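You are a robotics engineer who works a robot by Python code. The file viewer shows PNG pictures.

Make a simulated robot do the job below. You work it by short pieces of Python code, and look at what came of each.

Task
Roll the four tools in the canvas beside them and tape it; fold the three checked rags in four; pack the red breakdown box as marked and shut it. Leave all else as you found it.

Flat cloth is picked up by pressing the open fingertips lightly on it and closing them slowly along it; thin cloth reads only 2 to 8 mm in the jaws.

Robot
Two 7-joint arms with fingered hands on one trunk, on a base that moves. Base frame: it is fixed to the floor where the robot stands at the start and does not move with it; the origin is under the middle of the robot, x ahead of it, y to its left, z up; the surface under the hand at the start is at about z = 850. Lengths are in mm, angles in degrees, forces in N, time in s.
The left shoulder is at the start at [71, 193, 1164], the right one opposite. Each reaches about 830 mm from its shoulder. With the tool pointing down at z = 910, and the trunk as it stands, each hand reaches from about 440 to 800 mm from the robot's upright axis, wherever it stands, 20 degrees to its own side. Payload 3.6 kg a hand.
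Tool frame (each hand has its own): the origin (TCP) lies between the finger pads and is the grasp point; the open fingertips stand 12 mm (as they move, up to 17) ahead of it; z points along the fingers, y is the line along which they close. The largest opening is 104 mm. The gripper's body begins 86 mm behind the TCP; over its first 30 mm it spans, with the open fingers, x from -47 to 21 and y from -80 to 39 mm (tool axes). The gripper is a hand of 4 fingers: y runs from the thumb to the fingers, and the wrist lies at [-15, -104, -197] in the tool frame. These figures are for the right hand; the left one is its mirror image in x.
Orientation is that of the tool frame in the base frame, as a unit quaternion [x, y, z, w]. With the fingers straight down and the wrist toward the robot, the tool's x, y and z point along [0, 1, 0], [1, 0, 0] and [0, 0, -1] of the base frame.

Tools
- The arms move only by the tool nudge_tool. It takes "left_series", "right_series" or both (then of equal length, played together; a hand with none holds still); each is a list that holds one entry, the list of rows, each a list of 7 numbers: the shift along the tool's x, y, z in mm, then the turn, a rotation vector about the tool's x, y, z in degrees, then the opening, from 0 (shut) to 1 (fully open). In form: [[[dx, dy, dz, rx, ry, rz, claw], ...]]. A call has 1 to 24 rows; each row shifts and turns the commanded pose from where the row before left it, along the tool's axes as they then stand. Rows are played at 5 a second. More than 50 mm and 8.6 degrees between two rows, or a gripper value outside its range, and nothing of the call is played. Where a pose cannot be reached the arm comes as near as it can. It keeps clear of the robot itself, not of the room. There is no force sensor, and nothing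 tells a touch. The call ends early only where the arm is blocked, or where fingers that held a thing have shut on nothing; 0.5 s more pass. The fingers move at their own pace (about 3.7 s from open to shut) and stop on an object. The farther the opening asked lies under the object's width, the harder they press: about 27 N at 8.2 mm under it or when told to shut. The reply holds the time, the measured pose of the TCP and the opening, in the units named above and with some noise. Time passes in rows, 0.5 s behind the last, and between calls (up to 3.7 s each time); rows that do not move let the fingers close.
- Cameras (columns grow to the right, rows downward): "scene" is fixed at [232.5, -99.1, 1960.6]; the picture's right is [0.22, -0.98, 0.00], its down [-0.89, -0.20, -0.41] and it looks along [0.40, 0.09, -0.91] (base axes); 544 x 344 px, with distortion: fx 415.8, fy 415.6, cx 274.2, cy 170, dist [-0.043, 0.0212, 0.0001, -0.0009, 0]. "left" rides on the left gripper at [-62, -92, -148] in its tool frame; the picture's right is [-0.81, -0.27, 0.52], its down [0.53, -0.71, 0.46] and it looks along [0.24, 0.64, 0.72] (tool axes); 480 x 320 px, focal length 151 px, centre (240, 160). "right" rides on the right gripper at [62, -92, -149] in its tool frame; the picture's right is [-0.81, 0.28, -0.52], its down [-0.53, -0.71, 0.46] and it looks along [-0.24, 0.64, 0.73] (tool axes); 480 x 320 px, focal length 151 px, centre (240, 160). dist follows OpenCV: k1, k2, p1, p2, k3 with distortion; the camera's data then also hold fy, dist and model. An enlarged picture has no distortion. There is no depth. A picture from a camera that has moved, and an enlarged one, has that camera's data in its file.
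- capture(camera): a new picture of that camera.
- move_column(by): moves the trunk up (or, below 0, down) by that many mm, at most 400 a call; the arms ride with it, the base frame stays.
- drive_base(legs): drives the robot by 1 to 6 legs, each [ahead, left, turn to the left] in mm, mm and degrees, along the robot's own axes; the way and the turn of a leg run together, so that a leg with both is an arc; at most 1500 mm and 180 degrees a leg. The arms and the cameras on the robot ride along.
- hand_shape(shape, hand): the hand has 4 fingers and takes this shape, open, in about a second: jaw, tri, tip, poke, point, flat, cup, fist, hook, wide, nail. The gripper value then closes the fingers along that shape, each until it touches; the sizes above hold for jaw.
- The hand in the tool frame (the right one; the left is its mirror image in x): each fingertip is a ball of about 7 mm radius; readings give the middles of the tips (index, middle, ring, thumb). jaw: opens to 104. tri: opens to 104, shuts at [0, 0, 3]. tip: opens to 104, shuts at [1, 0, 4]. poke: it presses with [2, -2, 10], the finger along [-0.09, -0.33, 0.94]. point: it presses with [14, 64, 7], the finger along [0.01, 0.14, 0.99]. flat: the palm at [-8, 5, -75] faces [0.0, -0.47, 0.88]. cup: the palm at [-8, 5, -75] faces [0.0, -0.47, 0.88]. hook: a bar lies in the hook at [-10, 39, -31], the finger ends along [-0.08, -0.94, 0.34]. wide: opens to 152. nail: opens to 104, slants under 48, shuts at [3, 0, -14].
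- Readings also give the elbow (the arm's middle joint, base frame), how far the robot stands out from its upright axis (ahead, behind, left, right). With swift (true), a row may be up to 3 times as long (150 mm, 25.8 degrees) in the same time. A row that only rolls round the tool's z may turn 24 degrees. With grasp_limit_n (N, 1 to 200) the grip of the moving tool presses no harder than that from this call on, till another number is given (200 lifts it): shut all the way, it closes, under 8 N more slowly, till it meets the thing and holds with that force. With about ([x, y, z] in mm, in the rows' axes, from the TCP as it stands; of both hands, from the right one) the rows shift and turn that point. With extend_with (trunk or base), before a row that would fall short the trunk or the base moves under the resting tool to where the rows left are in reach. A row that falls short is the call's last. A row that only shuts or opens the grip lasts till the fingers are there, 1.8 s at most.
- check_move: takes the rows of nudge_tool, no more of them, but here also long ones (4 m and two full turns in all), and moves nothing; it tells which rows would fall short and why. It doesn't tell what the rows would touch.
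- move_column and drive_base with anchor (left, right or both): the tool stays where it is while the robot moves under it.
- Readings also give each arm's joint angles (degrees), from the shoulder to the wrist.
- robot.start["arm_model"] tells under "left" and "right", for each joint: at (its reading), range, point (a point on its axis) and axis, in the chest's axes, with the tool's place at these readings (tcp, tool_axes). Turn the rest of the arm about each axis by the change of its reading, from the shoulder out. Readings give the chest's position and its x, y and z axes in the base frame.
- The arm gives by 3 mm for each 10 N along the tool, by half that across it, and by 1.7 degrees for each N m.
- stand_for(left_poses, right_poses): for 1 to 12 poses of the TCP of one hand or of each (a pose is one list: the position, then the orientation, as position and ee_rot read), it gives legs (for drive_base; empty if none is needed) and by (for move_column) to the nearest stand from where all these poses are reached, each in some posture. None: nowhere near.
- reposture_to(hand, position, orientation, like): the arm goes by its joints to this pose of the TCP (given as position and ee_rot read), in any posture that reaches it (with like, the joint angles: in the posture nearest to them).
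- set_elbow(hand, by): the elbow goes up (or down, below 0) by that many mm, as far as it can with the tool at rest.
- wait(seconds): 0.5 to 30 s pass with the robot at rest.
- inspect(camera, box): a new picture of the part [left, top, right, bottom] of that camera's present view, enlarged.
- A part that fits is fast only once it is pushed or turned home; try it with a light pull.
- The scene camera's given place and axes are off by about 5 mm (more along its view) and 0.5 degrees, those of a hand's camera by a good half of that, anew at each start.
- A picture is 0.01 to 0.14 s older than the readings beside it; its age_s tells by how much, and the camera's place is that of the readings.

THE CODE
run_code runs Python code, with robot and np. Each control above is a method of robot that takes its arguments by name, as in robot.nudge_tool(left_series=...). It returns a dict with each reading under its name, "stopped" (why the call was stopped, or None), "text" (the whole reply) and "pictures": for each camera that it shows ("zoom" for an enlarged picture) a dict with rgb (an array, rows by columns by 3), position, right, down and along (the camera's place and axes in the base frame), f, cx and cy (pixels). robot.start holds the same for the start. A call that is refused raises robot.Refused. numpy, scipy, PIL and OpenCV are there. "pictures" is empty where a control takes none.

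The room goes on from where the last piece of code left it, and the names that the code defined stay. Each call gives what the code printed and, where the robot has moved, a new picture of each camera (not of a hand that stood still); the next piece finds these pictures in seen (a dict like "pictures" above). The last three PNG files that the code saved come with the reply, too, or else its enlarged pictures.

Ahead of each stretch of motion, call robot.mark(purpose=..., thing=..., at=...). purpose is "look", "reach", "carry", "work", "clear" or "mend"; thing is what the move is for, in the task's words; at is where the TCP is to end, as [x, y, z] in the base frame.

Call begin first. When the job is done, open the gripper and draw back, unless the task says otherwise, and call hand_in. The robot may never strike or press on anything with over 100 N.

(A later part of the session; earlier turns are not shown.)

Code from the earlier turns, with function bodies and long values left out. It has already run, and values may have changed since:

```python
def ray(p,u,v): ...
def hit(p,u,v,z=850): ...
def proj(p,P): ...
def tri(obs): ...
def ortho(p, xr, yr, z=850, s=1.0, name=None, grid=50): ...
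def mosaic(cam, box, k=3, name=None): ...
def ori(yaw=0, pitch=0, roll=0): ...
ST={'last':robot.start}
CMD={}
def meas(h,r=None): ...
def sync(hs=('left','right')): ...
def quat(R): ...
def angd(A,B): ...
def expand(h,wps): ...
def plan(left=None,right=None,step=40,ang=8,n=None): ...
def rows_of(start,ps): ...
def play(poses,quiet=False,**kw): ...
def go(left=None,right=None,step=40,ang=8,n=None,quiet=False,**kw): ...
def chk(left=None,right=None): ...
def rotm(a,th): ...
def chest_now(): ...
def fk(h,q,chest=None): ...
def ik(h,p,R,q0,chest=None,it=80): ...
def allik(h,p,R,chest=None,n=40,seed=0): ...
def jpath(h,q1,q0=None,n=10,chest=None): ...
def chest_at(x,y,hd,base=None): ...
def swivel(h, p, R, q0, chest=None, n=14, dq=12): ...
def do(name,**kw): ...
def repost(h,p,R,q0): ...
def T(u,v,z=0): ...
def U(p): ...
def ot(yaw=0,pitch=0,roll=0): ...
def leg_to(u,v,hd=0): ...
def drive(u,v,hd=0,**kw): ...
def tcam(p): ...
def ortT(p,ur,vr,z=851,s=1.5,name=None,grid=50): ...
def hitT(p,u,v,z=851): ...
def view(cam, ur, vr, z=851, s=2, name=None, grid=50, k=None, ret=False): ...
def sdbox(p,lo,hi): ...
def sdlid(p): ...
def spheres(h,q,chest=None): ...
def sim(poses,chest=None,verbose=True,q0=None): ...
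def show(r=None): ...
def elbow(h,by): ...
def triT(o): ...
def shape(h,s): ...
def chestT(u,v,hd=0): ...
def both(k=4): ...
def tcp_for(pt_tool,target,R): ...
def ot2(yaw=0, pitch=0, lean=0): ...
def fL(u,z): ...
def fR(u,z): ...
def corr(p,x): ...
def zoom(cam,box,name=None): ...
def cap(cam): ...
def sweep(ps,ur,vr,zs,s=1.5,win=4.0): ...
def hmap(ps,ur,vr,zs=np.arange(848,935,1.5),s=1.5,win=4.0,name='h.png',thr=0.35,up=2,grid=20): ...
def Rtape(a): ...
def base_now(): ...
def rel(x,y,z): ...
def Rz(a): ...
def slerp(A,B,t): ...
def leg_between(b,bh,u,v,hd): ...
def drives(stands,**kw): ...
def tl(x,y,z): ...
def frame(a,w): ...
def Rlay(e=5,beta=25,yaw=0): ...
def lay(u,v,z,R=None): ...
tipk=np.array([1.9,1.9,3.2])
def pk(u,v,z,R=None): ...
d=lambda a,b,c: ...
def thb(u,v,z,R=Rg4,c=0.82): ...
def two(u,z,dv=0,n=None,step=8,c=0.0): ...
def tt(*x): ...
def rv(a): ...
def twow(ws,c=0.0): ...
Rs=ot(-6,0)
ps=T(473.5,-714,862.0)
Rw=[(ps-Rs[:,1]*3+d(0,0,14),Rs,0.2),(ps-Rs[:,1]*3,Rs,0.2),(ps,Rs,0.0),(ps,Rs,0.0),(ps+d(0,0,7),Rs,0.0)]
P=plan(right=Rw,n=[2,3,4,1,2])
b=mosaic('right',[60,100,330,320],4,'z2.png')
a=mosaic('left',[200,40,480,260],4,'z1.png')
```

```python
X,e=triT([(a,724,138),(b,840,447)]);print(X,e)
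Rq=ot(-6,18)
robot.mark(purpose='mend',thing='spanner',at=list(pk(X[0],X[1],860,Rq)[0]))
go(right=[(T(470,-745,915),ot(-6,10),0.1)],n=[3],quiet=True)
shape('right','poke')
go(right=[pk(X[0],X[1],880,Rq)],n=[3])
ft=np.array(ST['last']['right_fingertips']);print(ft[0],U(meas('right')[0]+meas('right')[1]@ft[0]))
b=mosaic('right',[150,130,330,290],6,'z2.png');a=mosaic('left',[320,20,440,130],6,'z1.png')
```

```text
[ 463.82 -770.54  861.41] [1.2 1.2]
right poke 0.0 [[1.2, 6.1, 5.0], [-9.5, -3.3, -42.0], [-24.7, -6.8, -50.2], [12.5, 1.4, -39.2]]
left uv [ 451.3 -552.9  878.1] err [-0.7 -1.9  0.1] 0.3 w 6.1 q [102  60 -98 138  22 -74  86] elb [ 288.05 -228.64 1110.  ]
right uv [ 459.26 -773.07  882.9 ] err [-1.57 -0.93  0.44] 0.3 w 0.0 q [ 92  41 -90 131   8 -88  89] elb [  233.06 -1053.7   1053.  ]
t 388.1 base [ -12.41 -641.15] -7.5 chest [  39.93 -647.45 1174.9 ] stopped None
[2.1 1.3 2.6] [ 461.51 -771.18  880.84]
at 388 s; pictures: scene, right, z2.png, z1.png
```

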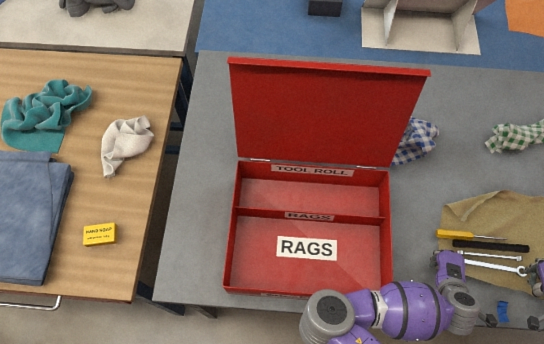

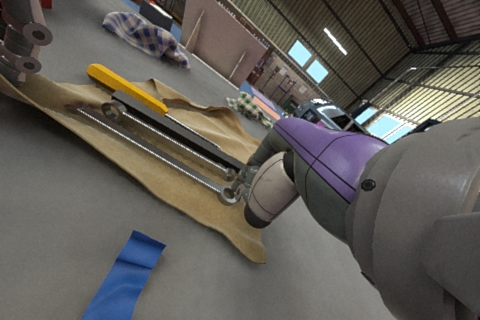

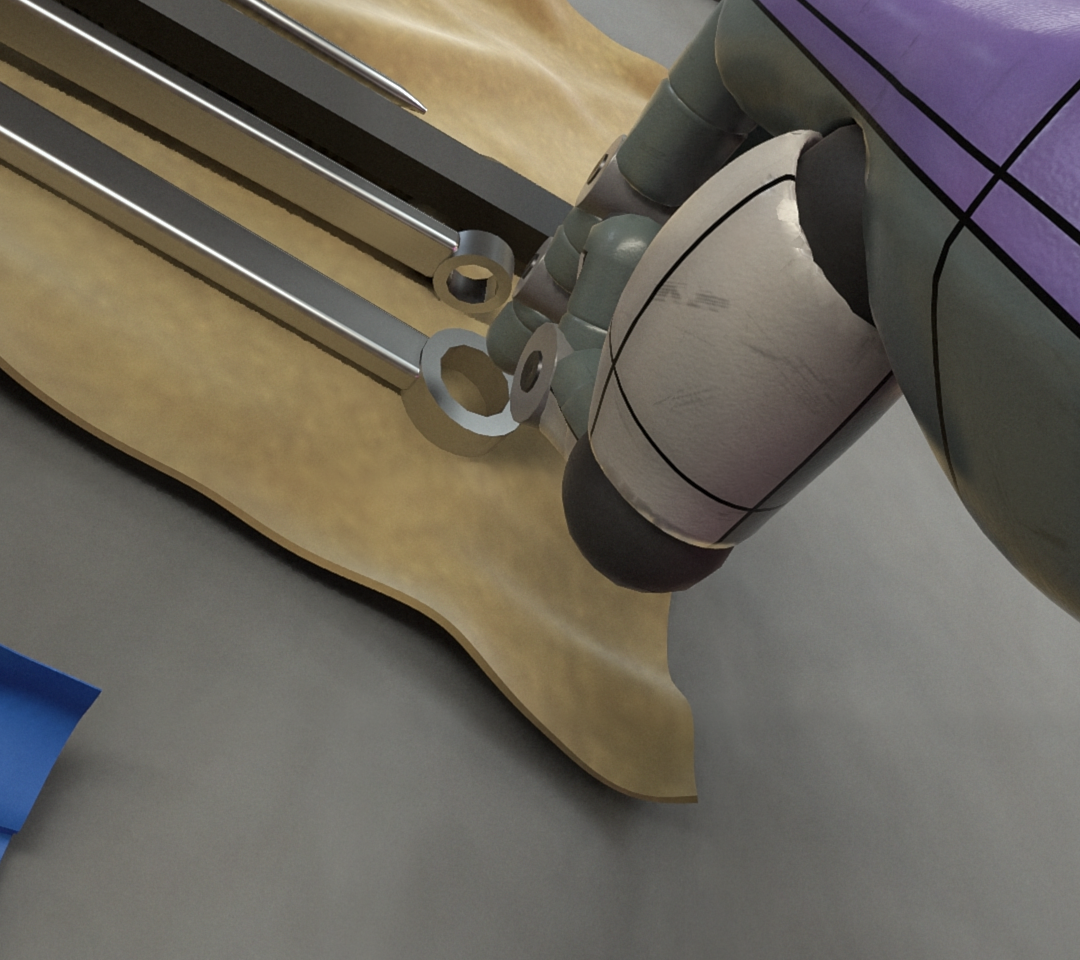

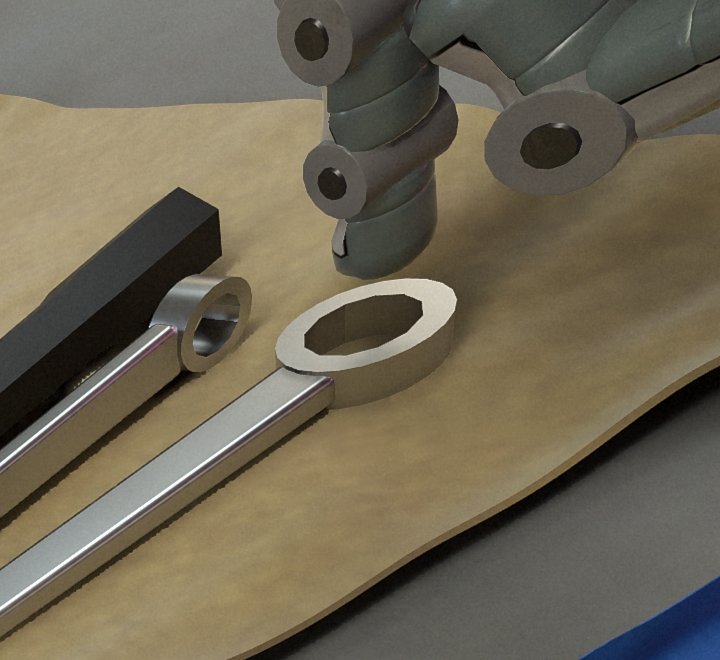

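```python
Xr,e=triT([(a,364,325),(b,473,381)]);print('ring',Xr,e)
Xf,e=triT([(a,385,238),(b,519,340)]);print('tip',Xf,e)
cur=U(CMD['right'][0]+Rq@tipk);print('cmd tip',cur)
```

```text
ring [ 462.26 -769.37  863.59] [0. 0.]
tip [ 458.46 -768.15  882.58] [0.3 0.3]
cmd tip [ 463.82 -770.54  880.  ]
at 388 s; pictures: none, as the robot has not moved
```

```python
u0,v0=467,-771.5
P=plan(right=[pk(u0,v0,868,Rq),pk(u0,v0,858.6,Rq),pk(u0-2.5,v0-24,858.6,Rq)],n=[2,3,8]);play(P)
b=mosaic('right',[20,60,330,290],4,'z2.png');a=mosaic('left',[210,20,480,220],4,'z1.png')
```

```text
left uv [ 451.36 -553.82  877.9 ] err [-0.64 -2.82 -0.1 ] 0.4 w 6.1 q [102  60 -98 138  22 -74  86] elb [ 289.04 -228.79 1110.  ]
right uv [ 460.19 -796.37  861.6 ] err [-1.33  0.73  0.54] 0.4 w 0.0 q [ 90  46 -92 130   6 -82  90] elb [  213.41 -1069.94  1053.  ]
t 391.1 base [ -12.4  -641.05] -7.5 chest [  40.06 -647.27 1175.5 ] stopped None
at 391 s; pictures: scene, right, z2.png, z1.png
```

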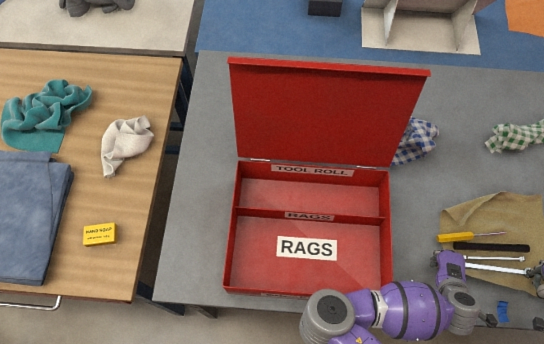

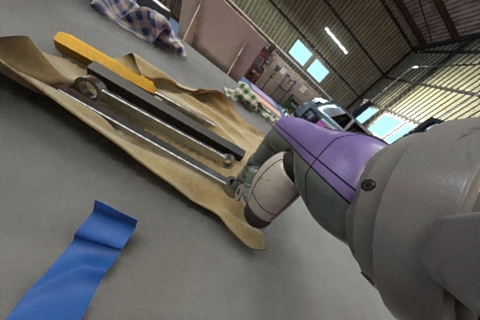

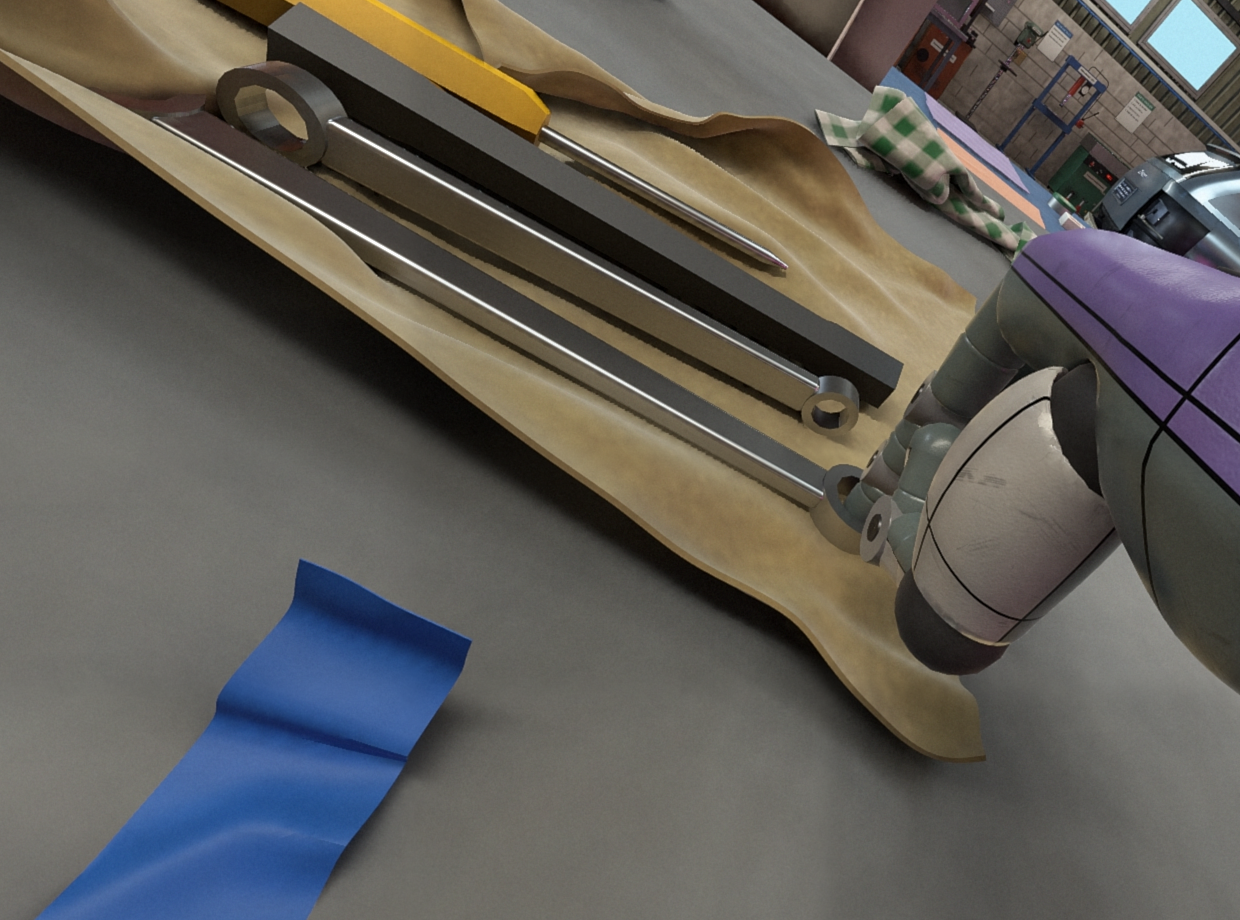

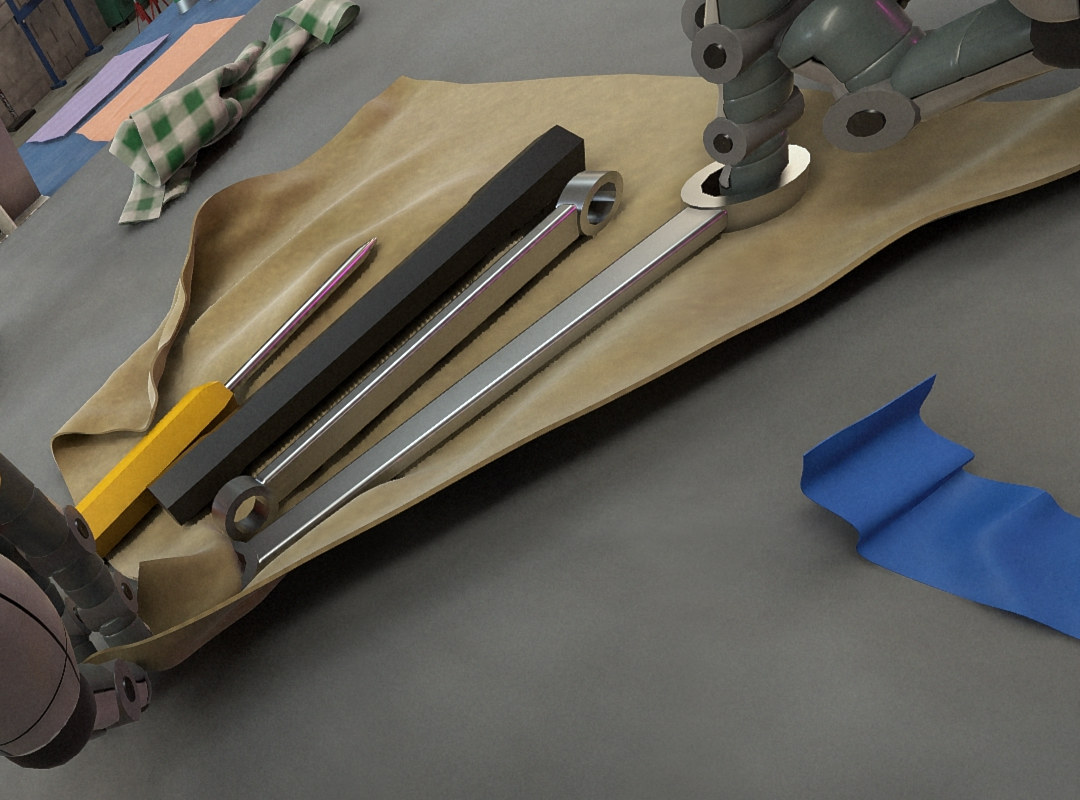

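```python
pL,RLn,_=CMD['left']
P=plan(left=[(pL+d(3,4,-12),RLn,0.0)],right=[pk(u0-3,v0-30,858.3,Rq)],n=[6]);play(P,grasp_limit_n=25)
b=mosaic('right',[0,20,270,240],4,'z2.png');a=mosaic('left',[210,20,480,220],4,'z1.png')
```

```text
left uv [ 454.26 -550.72  866.5 ] err [-0.74 -3.72  0.5 ] 0.5 w 2.7 q [100  60 -98 136  20 -72  86] elb [ 285.23 -227.21 1106.  ]
right uv [ 460.36 -801.25  861.3 ] err [-0.66  1.85  0.54] 0.4 w 0.0 q [ 90  47 -92 130   5 -81  90] elb [  208.85 -1073.3   1055.  ]
t 392.9 base [ -12.41 -641.15] -7.5 chest [  40.06 -647.27 1175.5 ] stopped None
at 394 s; pictures: scene, right, left, z2.png, z1.png
```

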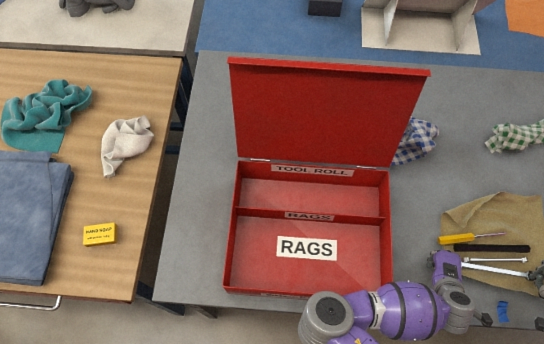

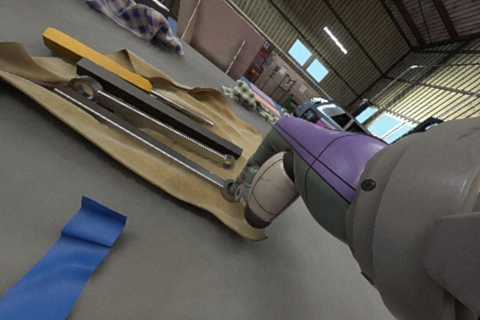

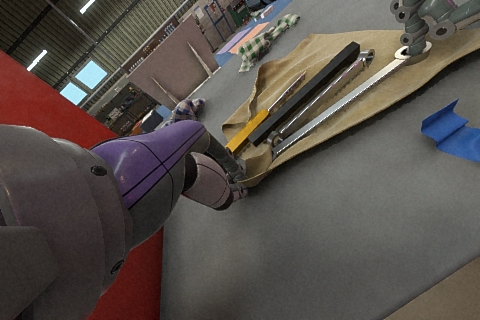

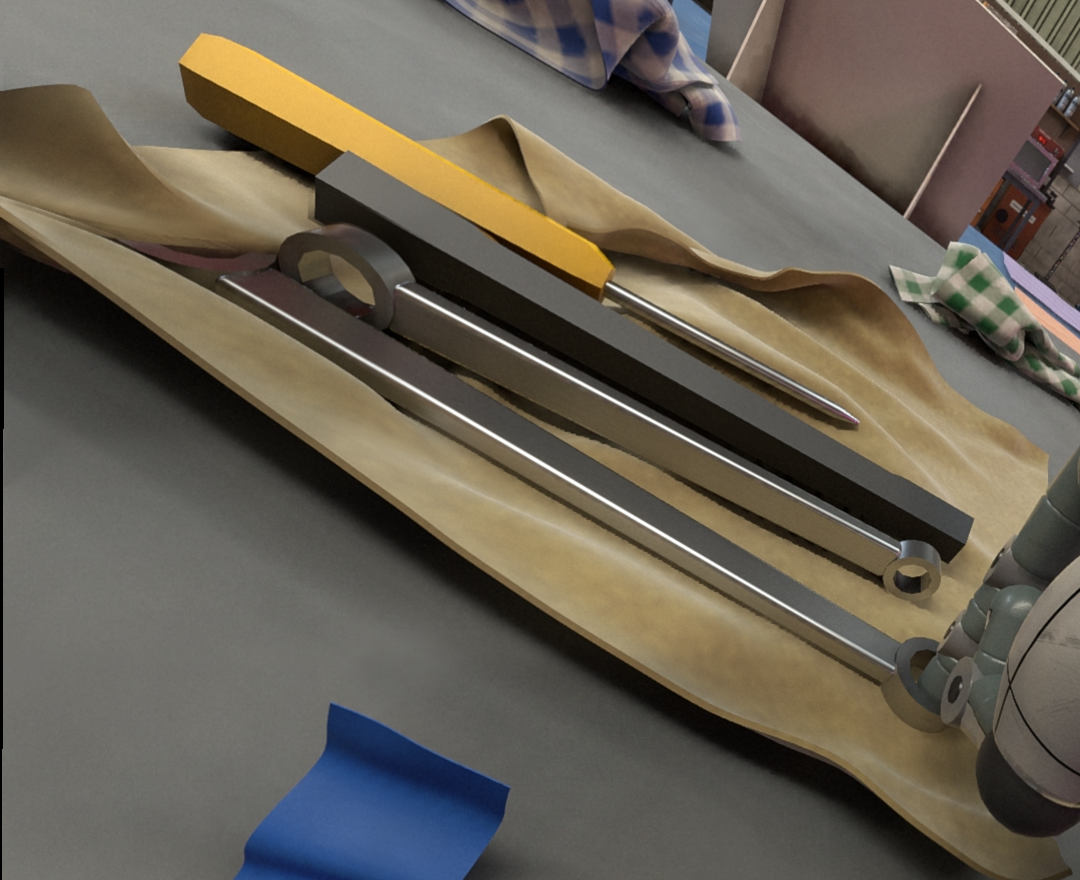

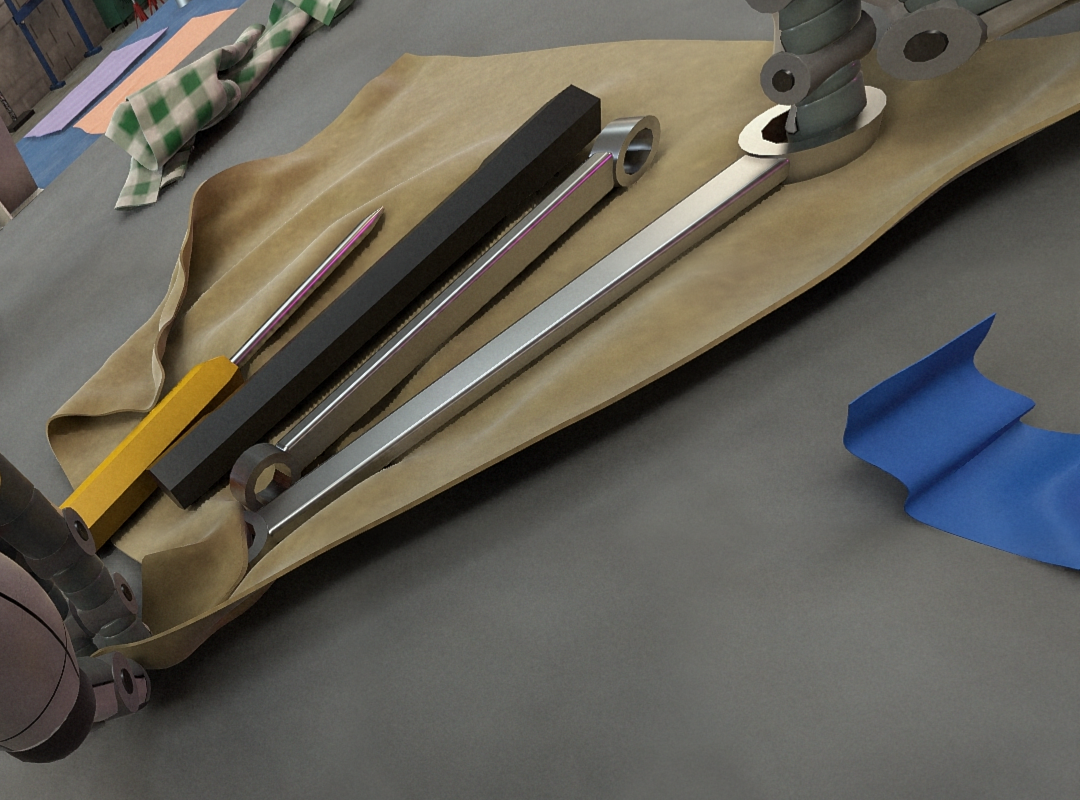

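```python
P=plan(right=[pk(u0-3.5,v0-38,858.3,Rq)],n=[6]);play(P)
print(ST['last']['right_fingertips'][0])
b=mosaic('right',[0,20,270,240],4,'z2.png');a=mosaic('left',[210,20,480,220],4,'z1.png')
```

```text
left uv [ 454.2  -550.41  866.3 ] err [-0.8  -3.41  0.3 ] 0.5 w 2.7 q [100  60 -98 136  20 -72  86] elb [ 285.23 -227.21 1106.  ]
right uv [ 459.99 -809.08  861.2 ] err [-0.54  2.02  0.44] 0.4 w 0.0 q [ 90  48 -92 130   6 -80  89] elb [  202.91 -1078.47  1057.  ]
t 395.7 base [ -12.4  -641.05] -7.5 chest [  40.08 -647.17 1175.5 ] stopped None
[2.2, -0.4, 2.1]
at 399 s; pictures: scene, right, z2.png, z1.png
```

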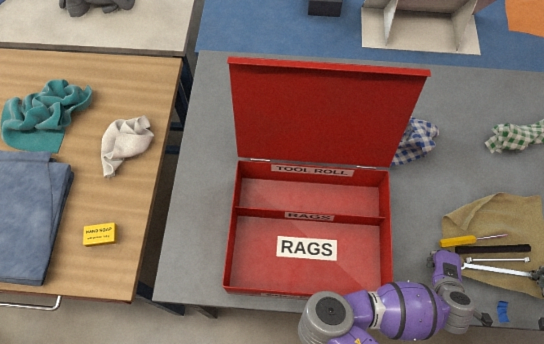

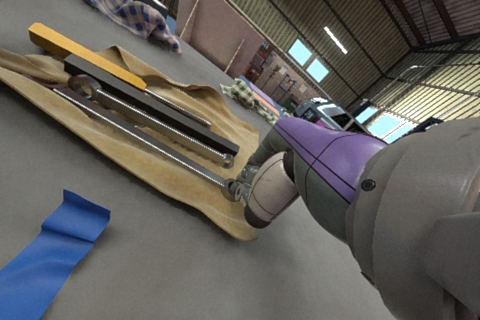

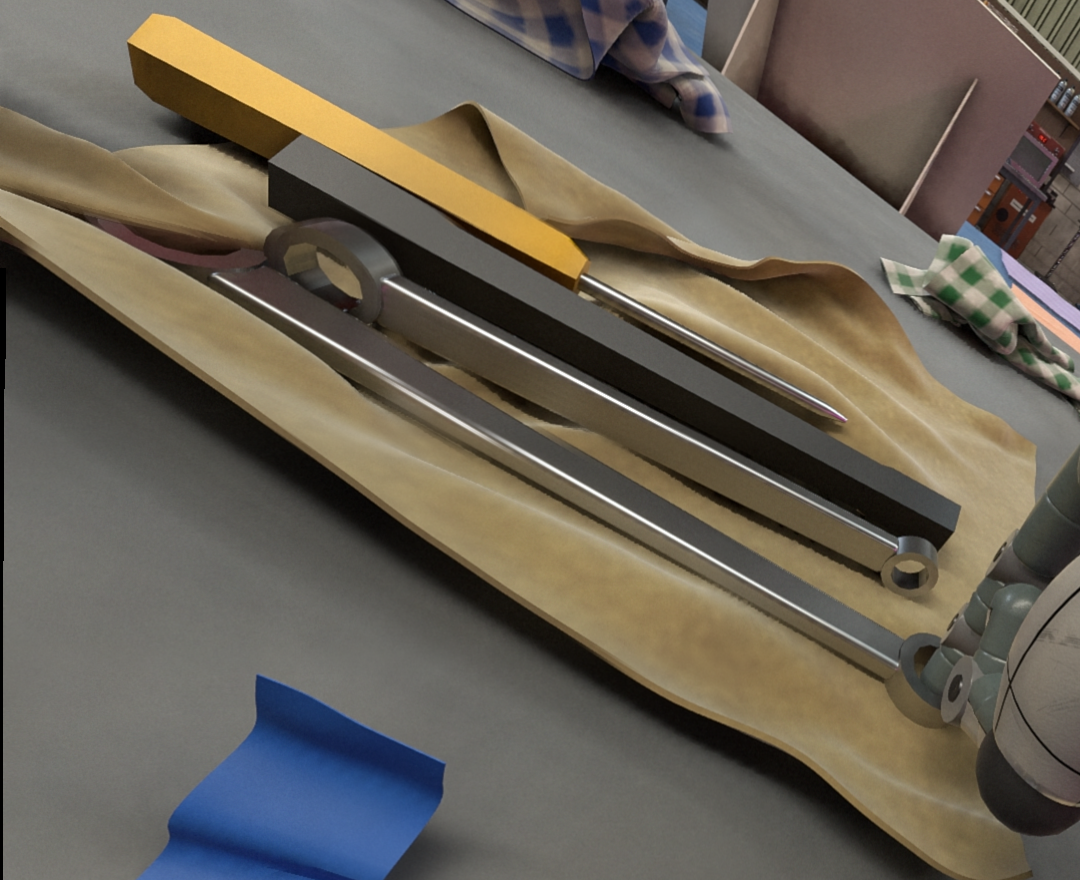

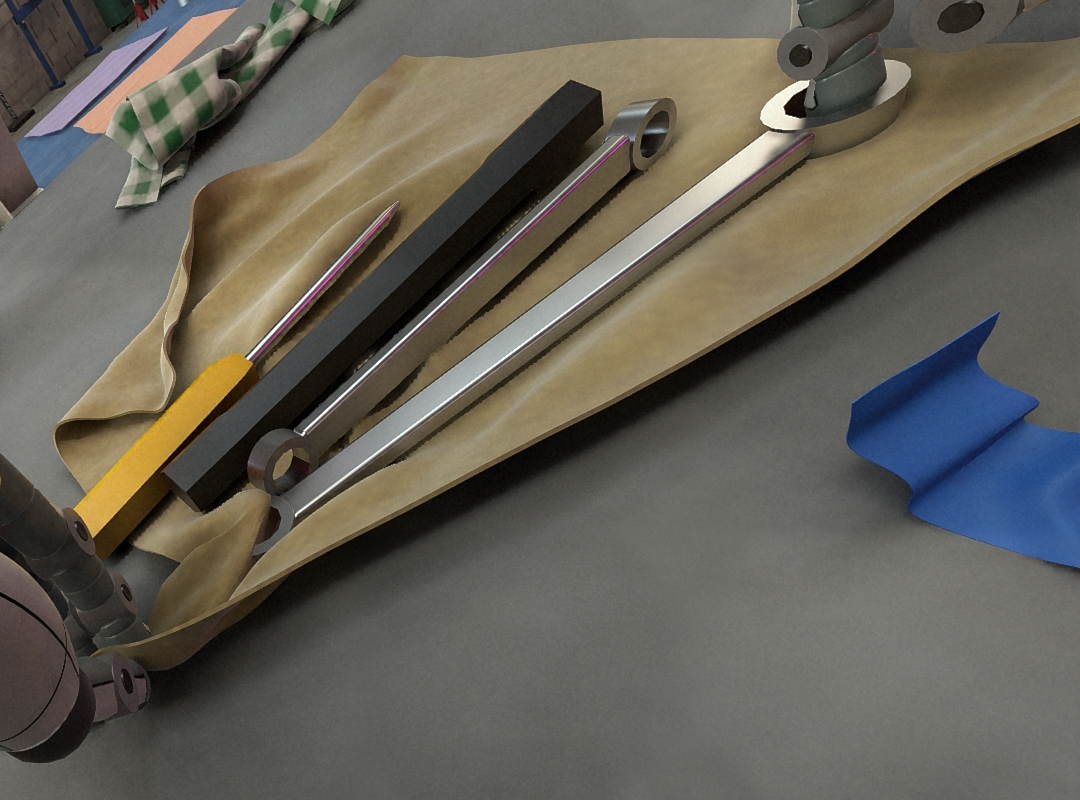

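```python
a=mosaic('left',[215,120,305,210],6,'z1.png');b=mosaic('right',[0,50,100,120],6,'z2.png');m=view('scene',(420,680),(-850,-530),858,3,'s.png',grid=20)
print(ST['last']['left_fingertips'])
```

```text
[[-6.4, 9.8, 4.1], [9.8, 7.6, 3.5], [28.7, 3.6, 0.1], [-0.1, -1.9, 0.9]]
at 399 s; pictures: z1.png, z2.png, s.png
```

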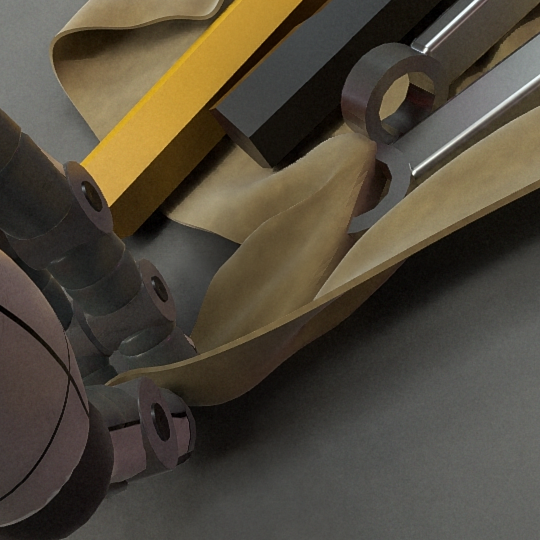

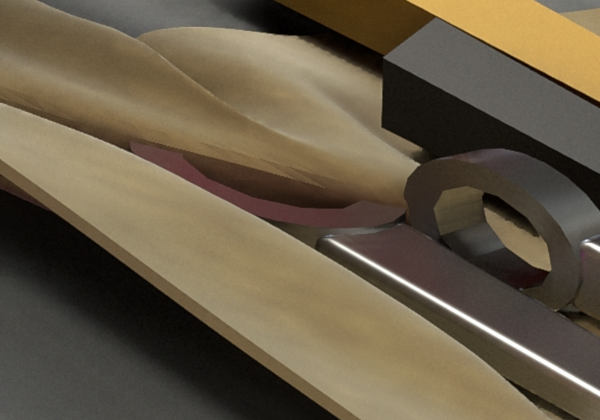

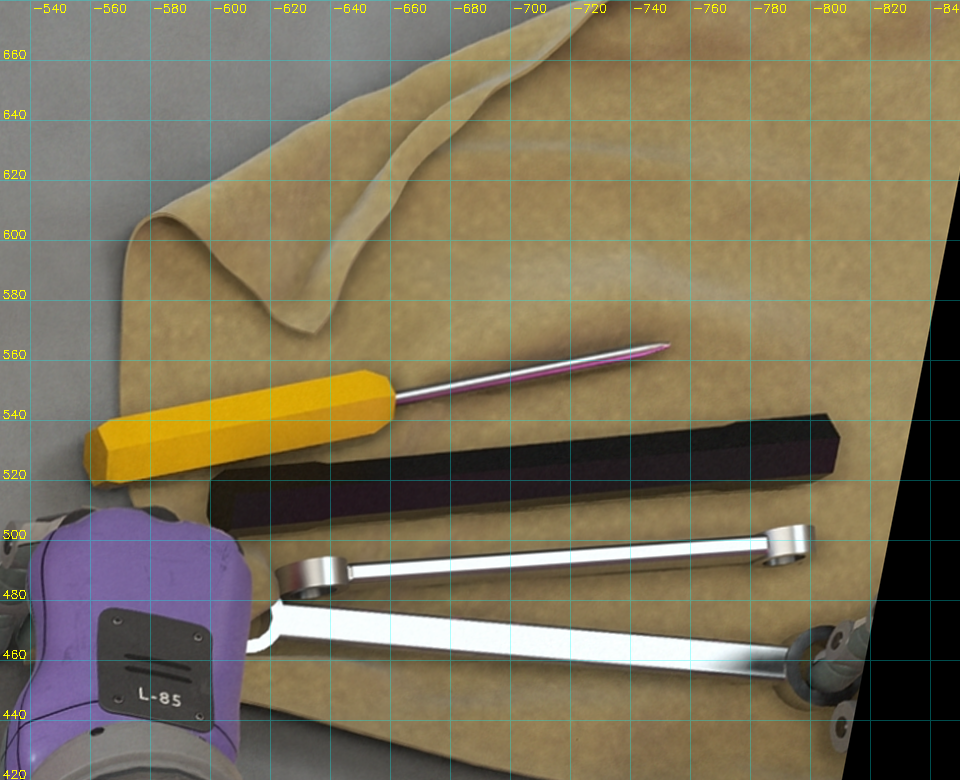

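```python
pL,RLn,_=CMD['left']
P=plan(left=[(pL+d(0,10,0),RLn,0.0)],n=[7]);play(P)
a=mosaic('left',[215,110,325,210],6,'z1.png');b=mosaic('right',[0,50,100,120],6,'z2.png')
```

```text
left uv [ 453.93 -542.17  866.8 ] err [-1.07 -5.17  0.8 ] 0.8 w 2.7 q [100  62 -98 137  20 -70  86] elb [ 277.23 -219.93 1108.  ]
right uv [ 459.94 -808.06  861.5 ] err [-0.58  3.03  0.74] 0.5 w 0.0 q [ 90  48 -92 130   6 -80  90] elb [  204.   -1078.63  1057.  ]
t 400.7 base [ -12.4  -641.05] -7.5 chest [  39.96 -647.25 1175.5 ] stopped None
at 402 s; pictures: scene, left, z1.png, z2.png
```

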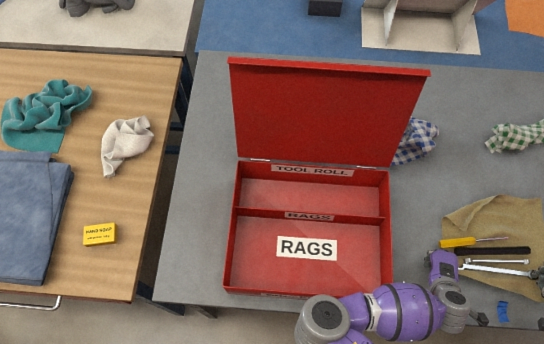

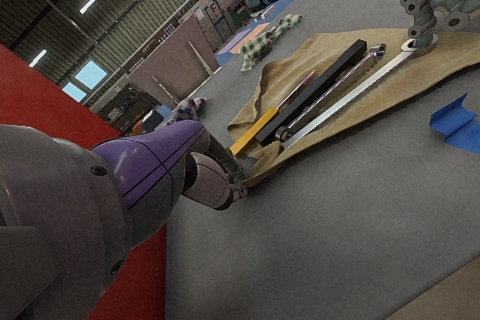

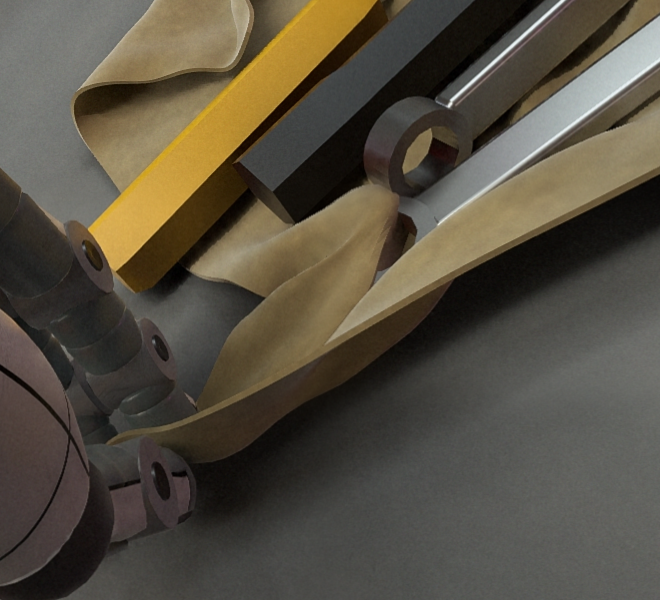

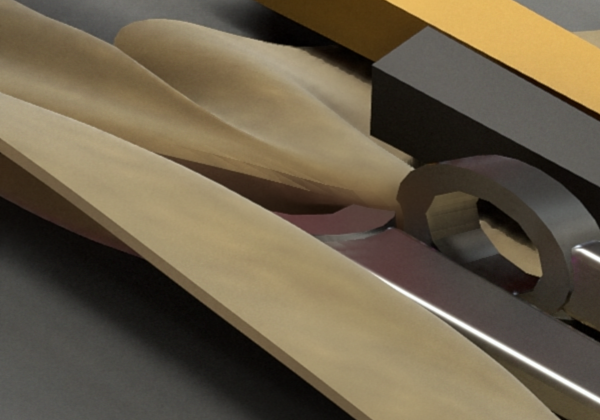

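```python
pL,RLn,_=CMD['left']
P=plan(left=[(pL+d(2,8,-2),RLn,0.0)],n=[6]);play(P,grasp_limit_n=40)
print(ST['last']['left_fingertips'],ST['last']['right_fingertips'][0])
a=mosaic('left',[215,110,325,210],6,'z1.png');b=mosaic('right',[0,50,100,120],6,'z2.png')
```

```text
left uv [ 455.86 -536.09  865.8 ] err [-1.14 -7.09  1.8 ] 1.0 w 2.1 q [100  64 -98 137  20 -68  85] elb [ 270.91 -214.93 1110.  ]
right uv [ 459.68 -806.41  861.6 ] err [-0.84  4.69  0.84] 0.7 w 0.0 q [ 90  48 -92 130   6 -80  90] elb [  204.15 -1077.64  1056.  ]
t 403.5 base [ -12.4  -641.05] -7.5 chest [  40.05 -647.37 1175.5 ] stopped None
[[-10.0, 9.8, 3.9], [11.7, 6.5, 2.7], [28.7, 3.6, 0.1], [-1.6, -2.9, 1.0]] [4.1, -7.2, -0.1]
at 405 s; pictures: scene, left, z1.png, z2.png
```

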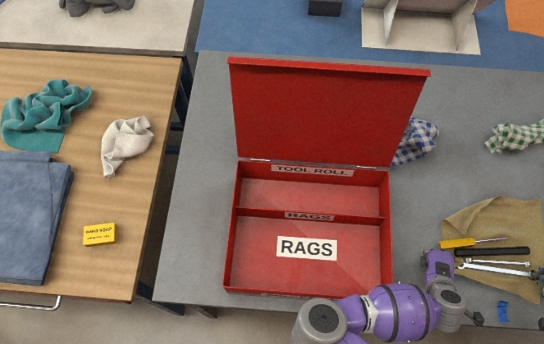

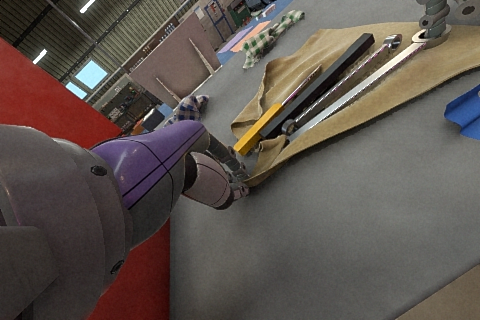

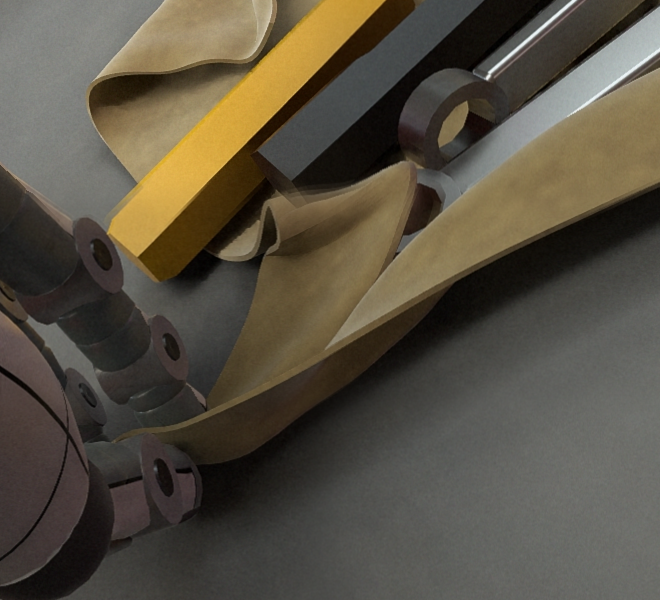

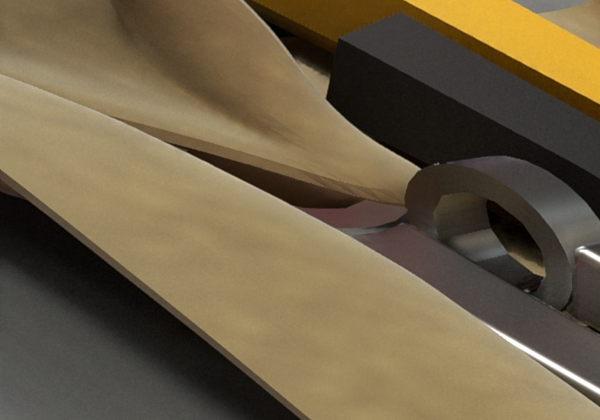

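```python
P=plan(left=[(T(445,-548,866),RLn,0.0)],right=[pk(u0-2,v0-16,858.8,Rq)],n=[7]);play(P,grasp_limit_n=15,quiet=True)
go(right=[pk(u0-2,v0-17,880,Rq),(T(468,-745,915),ot(-3,4),1.0)],n=[2,3],quiet=True)
shape('right','nail')
go(right=[(T(470,-712,905),ot(-3,0),0.22)],n=[6])
print(ST['last']['right_fingertips'])
m=view('scene',(420,680),(-850,-530),858,3,'s.png',grid=20)
m2=view('right',(400,600),(-820,-540),858,4,'s2.png',grid=20)
a=mosaic('left',[200,40,480,260],4,'z1.png')
```

```text
right nail 98.3 [[-0.2, 58.0, 1.9], [-9.0, -4.9, -46.6], [-25.5, -6.3, -55.7], [-0.4, -56.7, 2.7]]
left uv [ 444.15 -548.68  865.9 ] err [-0.85 -0.68 -0.1 ] 0.3 w 1.5 q [ 99  61 -98 138  19 -74  87] elb [ 282.47 -224.77 1103.  ]
right uv [ 468.55 -712.98  904.9 ] err [-1.45 -0.98 -0.1 ] 0.1 w 32.3 q [100  29 -83 118  39 -91  81] elb [  287.66 -1000.26  1081.  ]
t 411.0 base [ -12.4  -641.05] -7.5 chest [  39.96 -647.25 1175.8 ] stopped None
[[1.3, 22.3, -14.6], [-9.0, -4.9, -46.6], [-25.5, -6.3, -55.7], [2.1, -21.8, -15.3]]
at 411 s; pictures: scene, right, left, s.png, s2.png, z1.png
```

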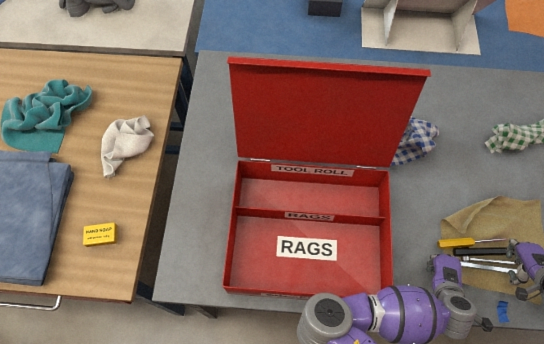

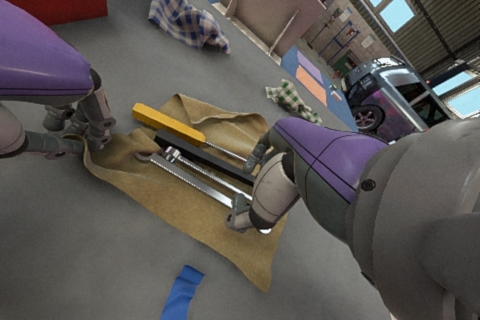

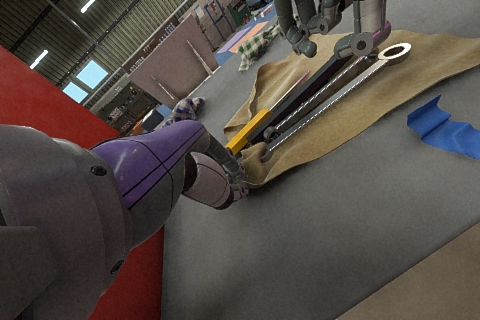

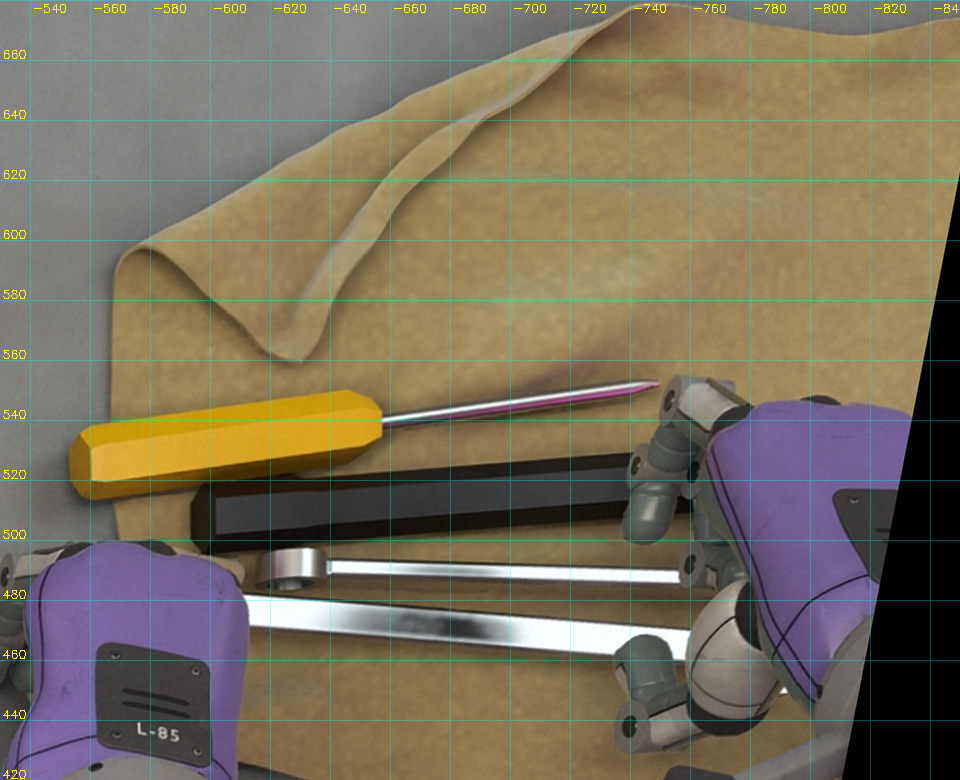

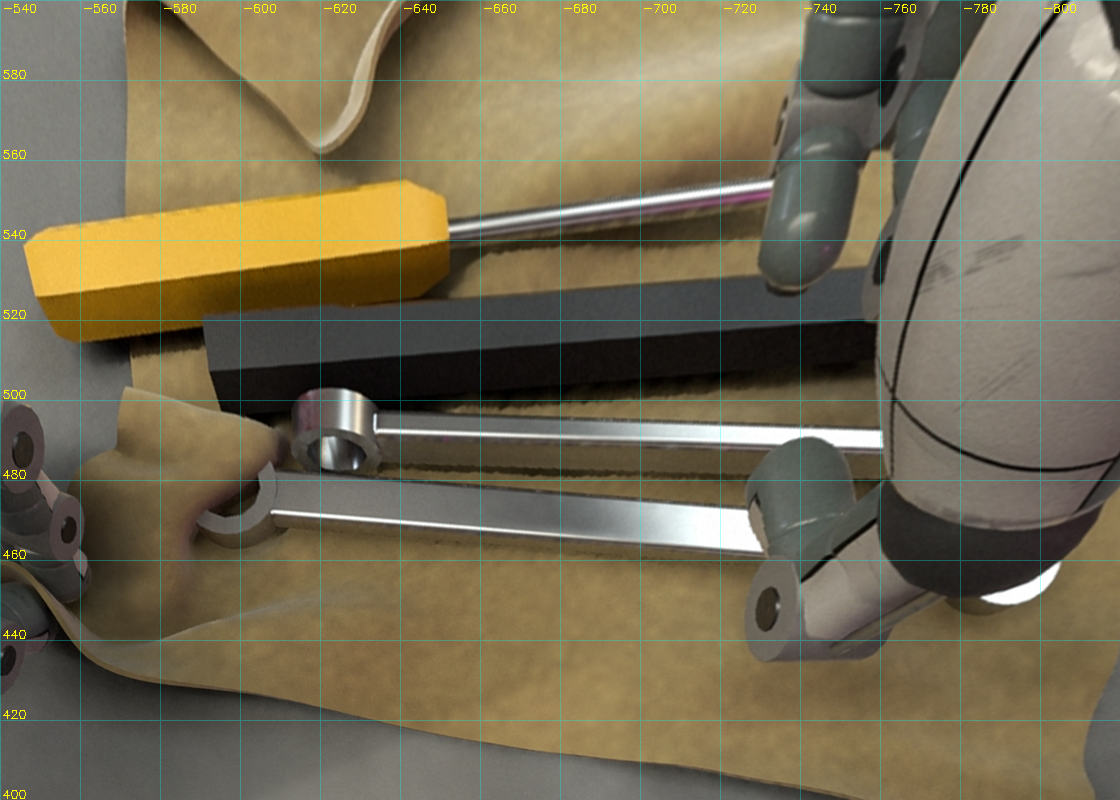

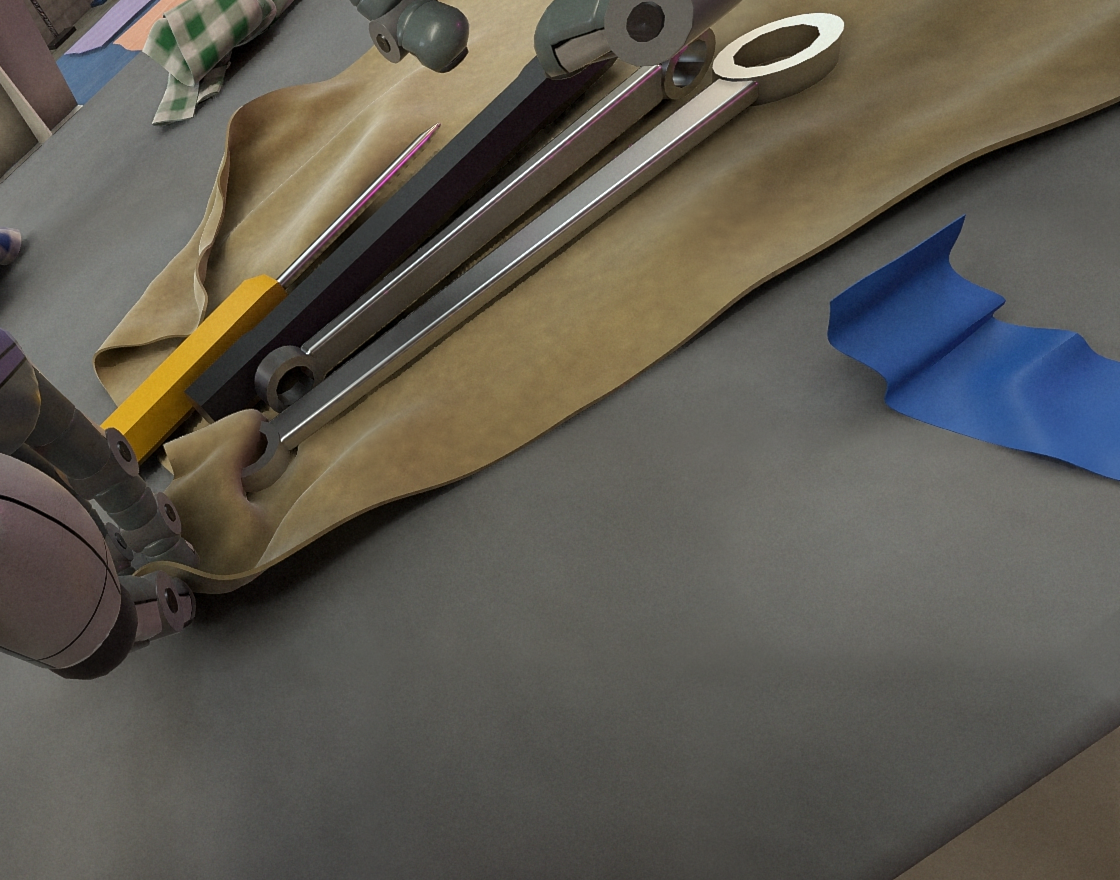

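```python
Rs=ot(-5,0)
pg=T(469.5,-712,0)
def nl(du,z,c,dv=0): return (T(469.5+du,-712+dv,z),Rs,c)
go(right=[nl(-3,860,0.13)],n=[5]);print(ST['last']['right_fingertips'])
a=mosaic('left',[260,40,420,170],6,'z1.png')
```

```text
left uv [ 444.15 -548.68  865.9 ] err [-0.85 -0.68 -0.1 ] 0.3 w 1.5 q [ 98  61 -98 138  19 -74  87] elb [ 281.58 -224.63 1103.  ]
right uv [ 465.8  -712.46  860.  ] err [-0.7  -0.46  0.  ] 0.5 w 13.2 q [ 96  28 -87 116  32 -88  84] elb [ 279.9  -998.08 1058.  ]
t 412.6 base [ -12.4  -641.05] -7.5 chest [  39.86 -647.24 1176.4 ] stopped None
[[3.4, 12.1, -14.4], [-9.1, -3.9, -47.8], [-25.5, -7.6, -56.0], [3.4, -13.3, -15.4]]
at 413 s; pictures: scene, right, z1.png
```

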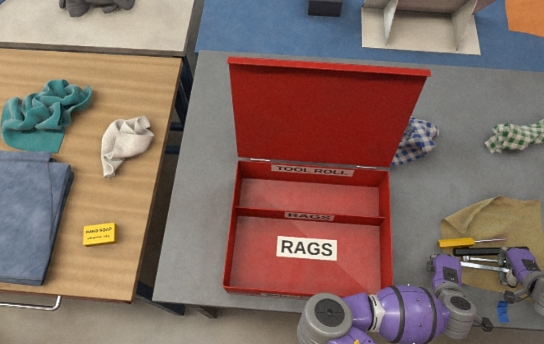

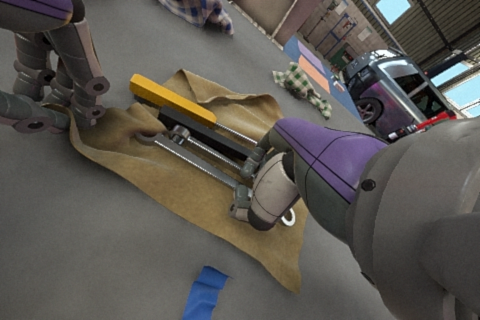

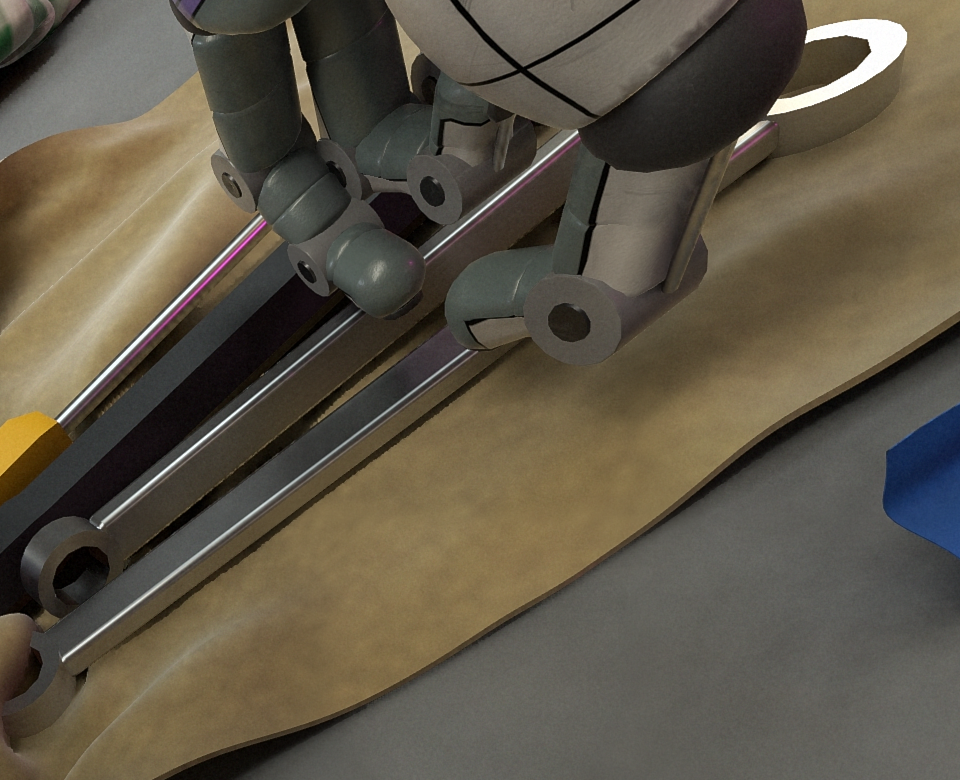

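```python
P=plan(right=[nl(-6,858,0.19),nl(-6,848,0.19),nl(-8,844.5,0.19)],n=[2,4,3]);play(P);print(ST['last']['right_fingertips'])
a=mosaic('left',[240,60,420,200],6,'z1.png')
```

```text
left uv [ 442.75 -548.57  866.3 ] err [-2.25 -0.57  0.3 ] 0.3 w 1.5 q [ 98  61 -98 138  19 -74  87] elb [ 281.43 -225.62 1103.  ]
right uv [ 462.02 -711.39  856.9 ] err [ 0.52  0.61 12.4 ] 1.7 w 19.5 q [ 95  29 -87 117  29 -88  85] elb [ 276.78 -998.62 1053.  ]
t 415.1 base [ -12.41 -641.15] -7.5 chest [  37.97 -647.05 1176.6 ] stopped None
[[2.6, 14.2, -14.8], [-9.3, -3.8, -47.6], [-25.6, -6.7, -54.5], [2.9, -17.7, -14.7]]
at 415 s; pictures: scene, right, z1.png
```

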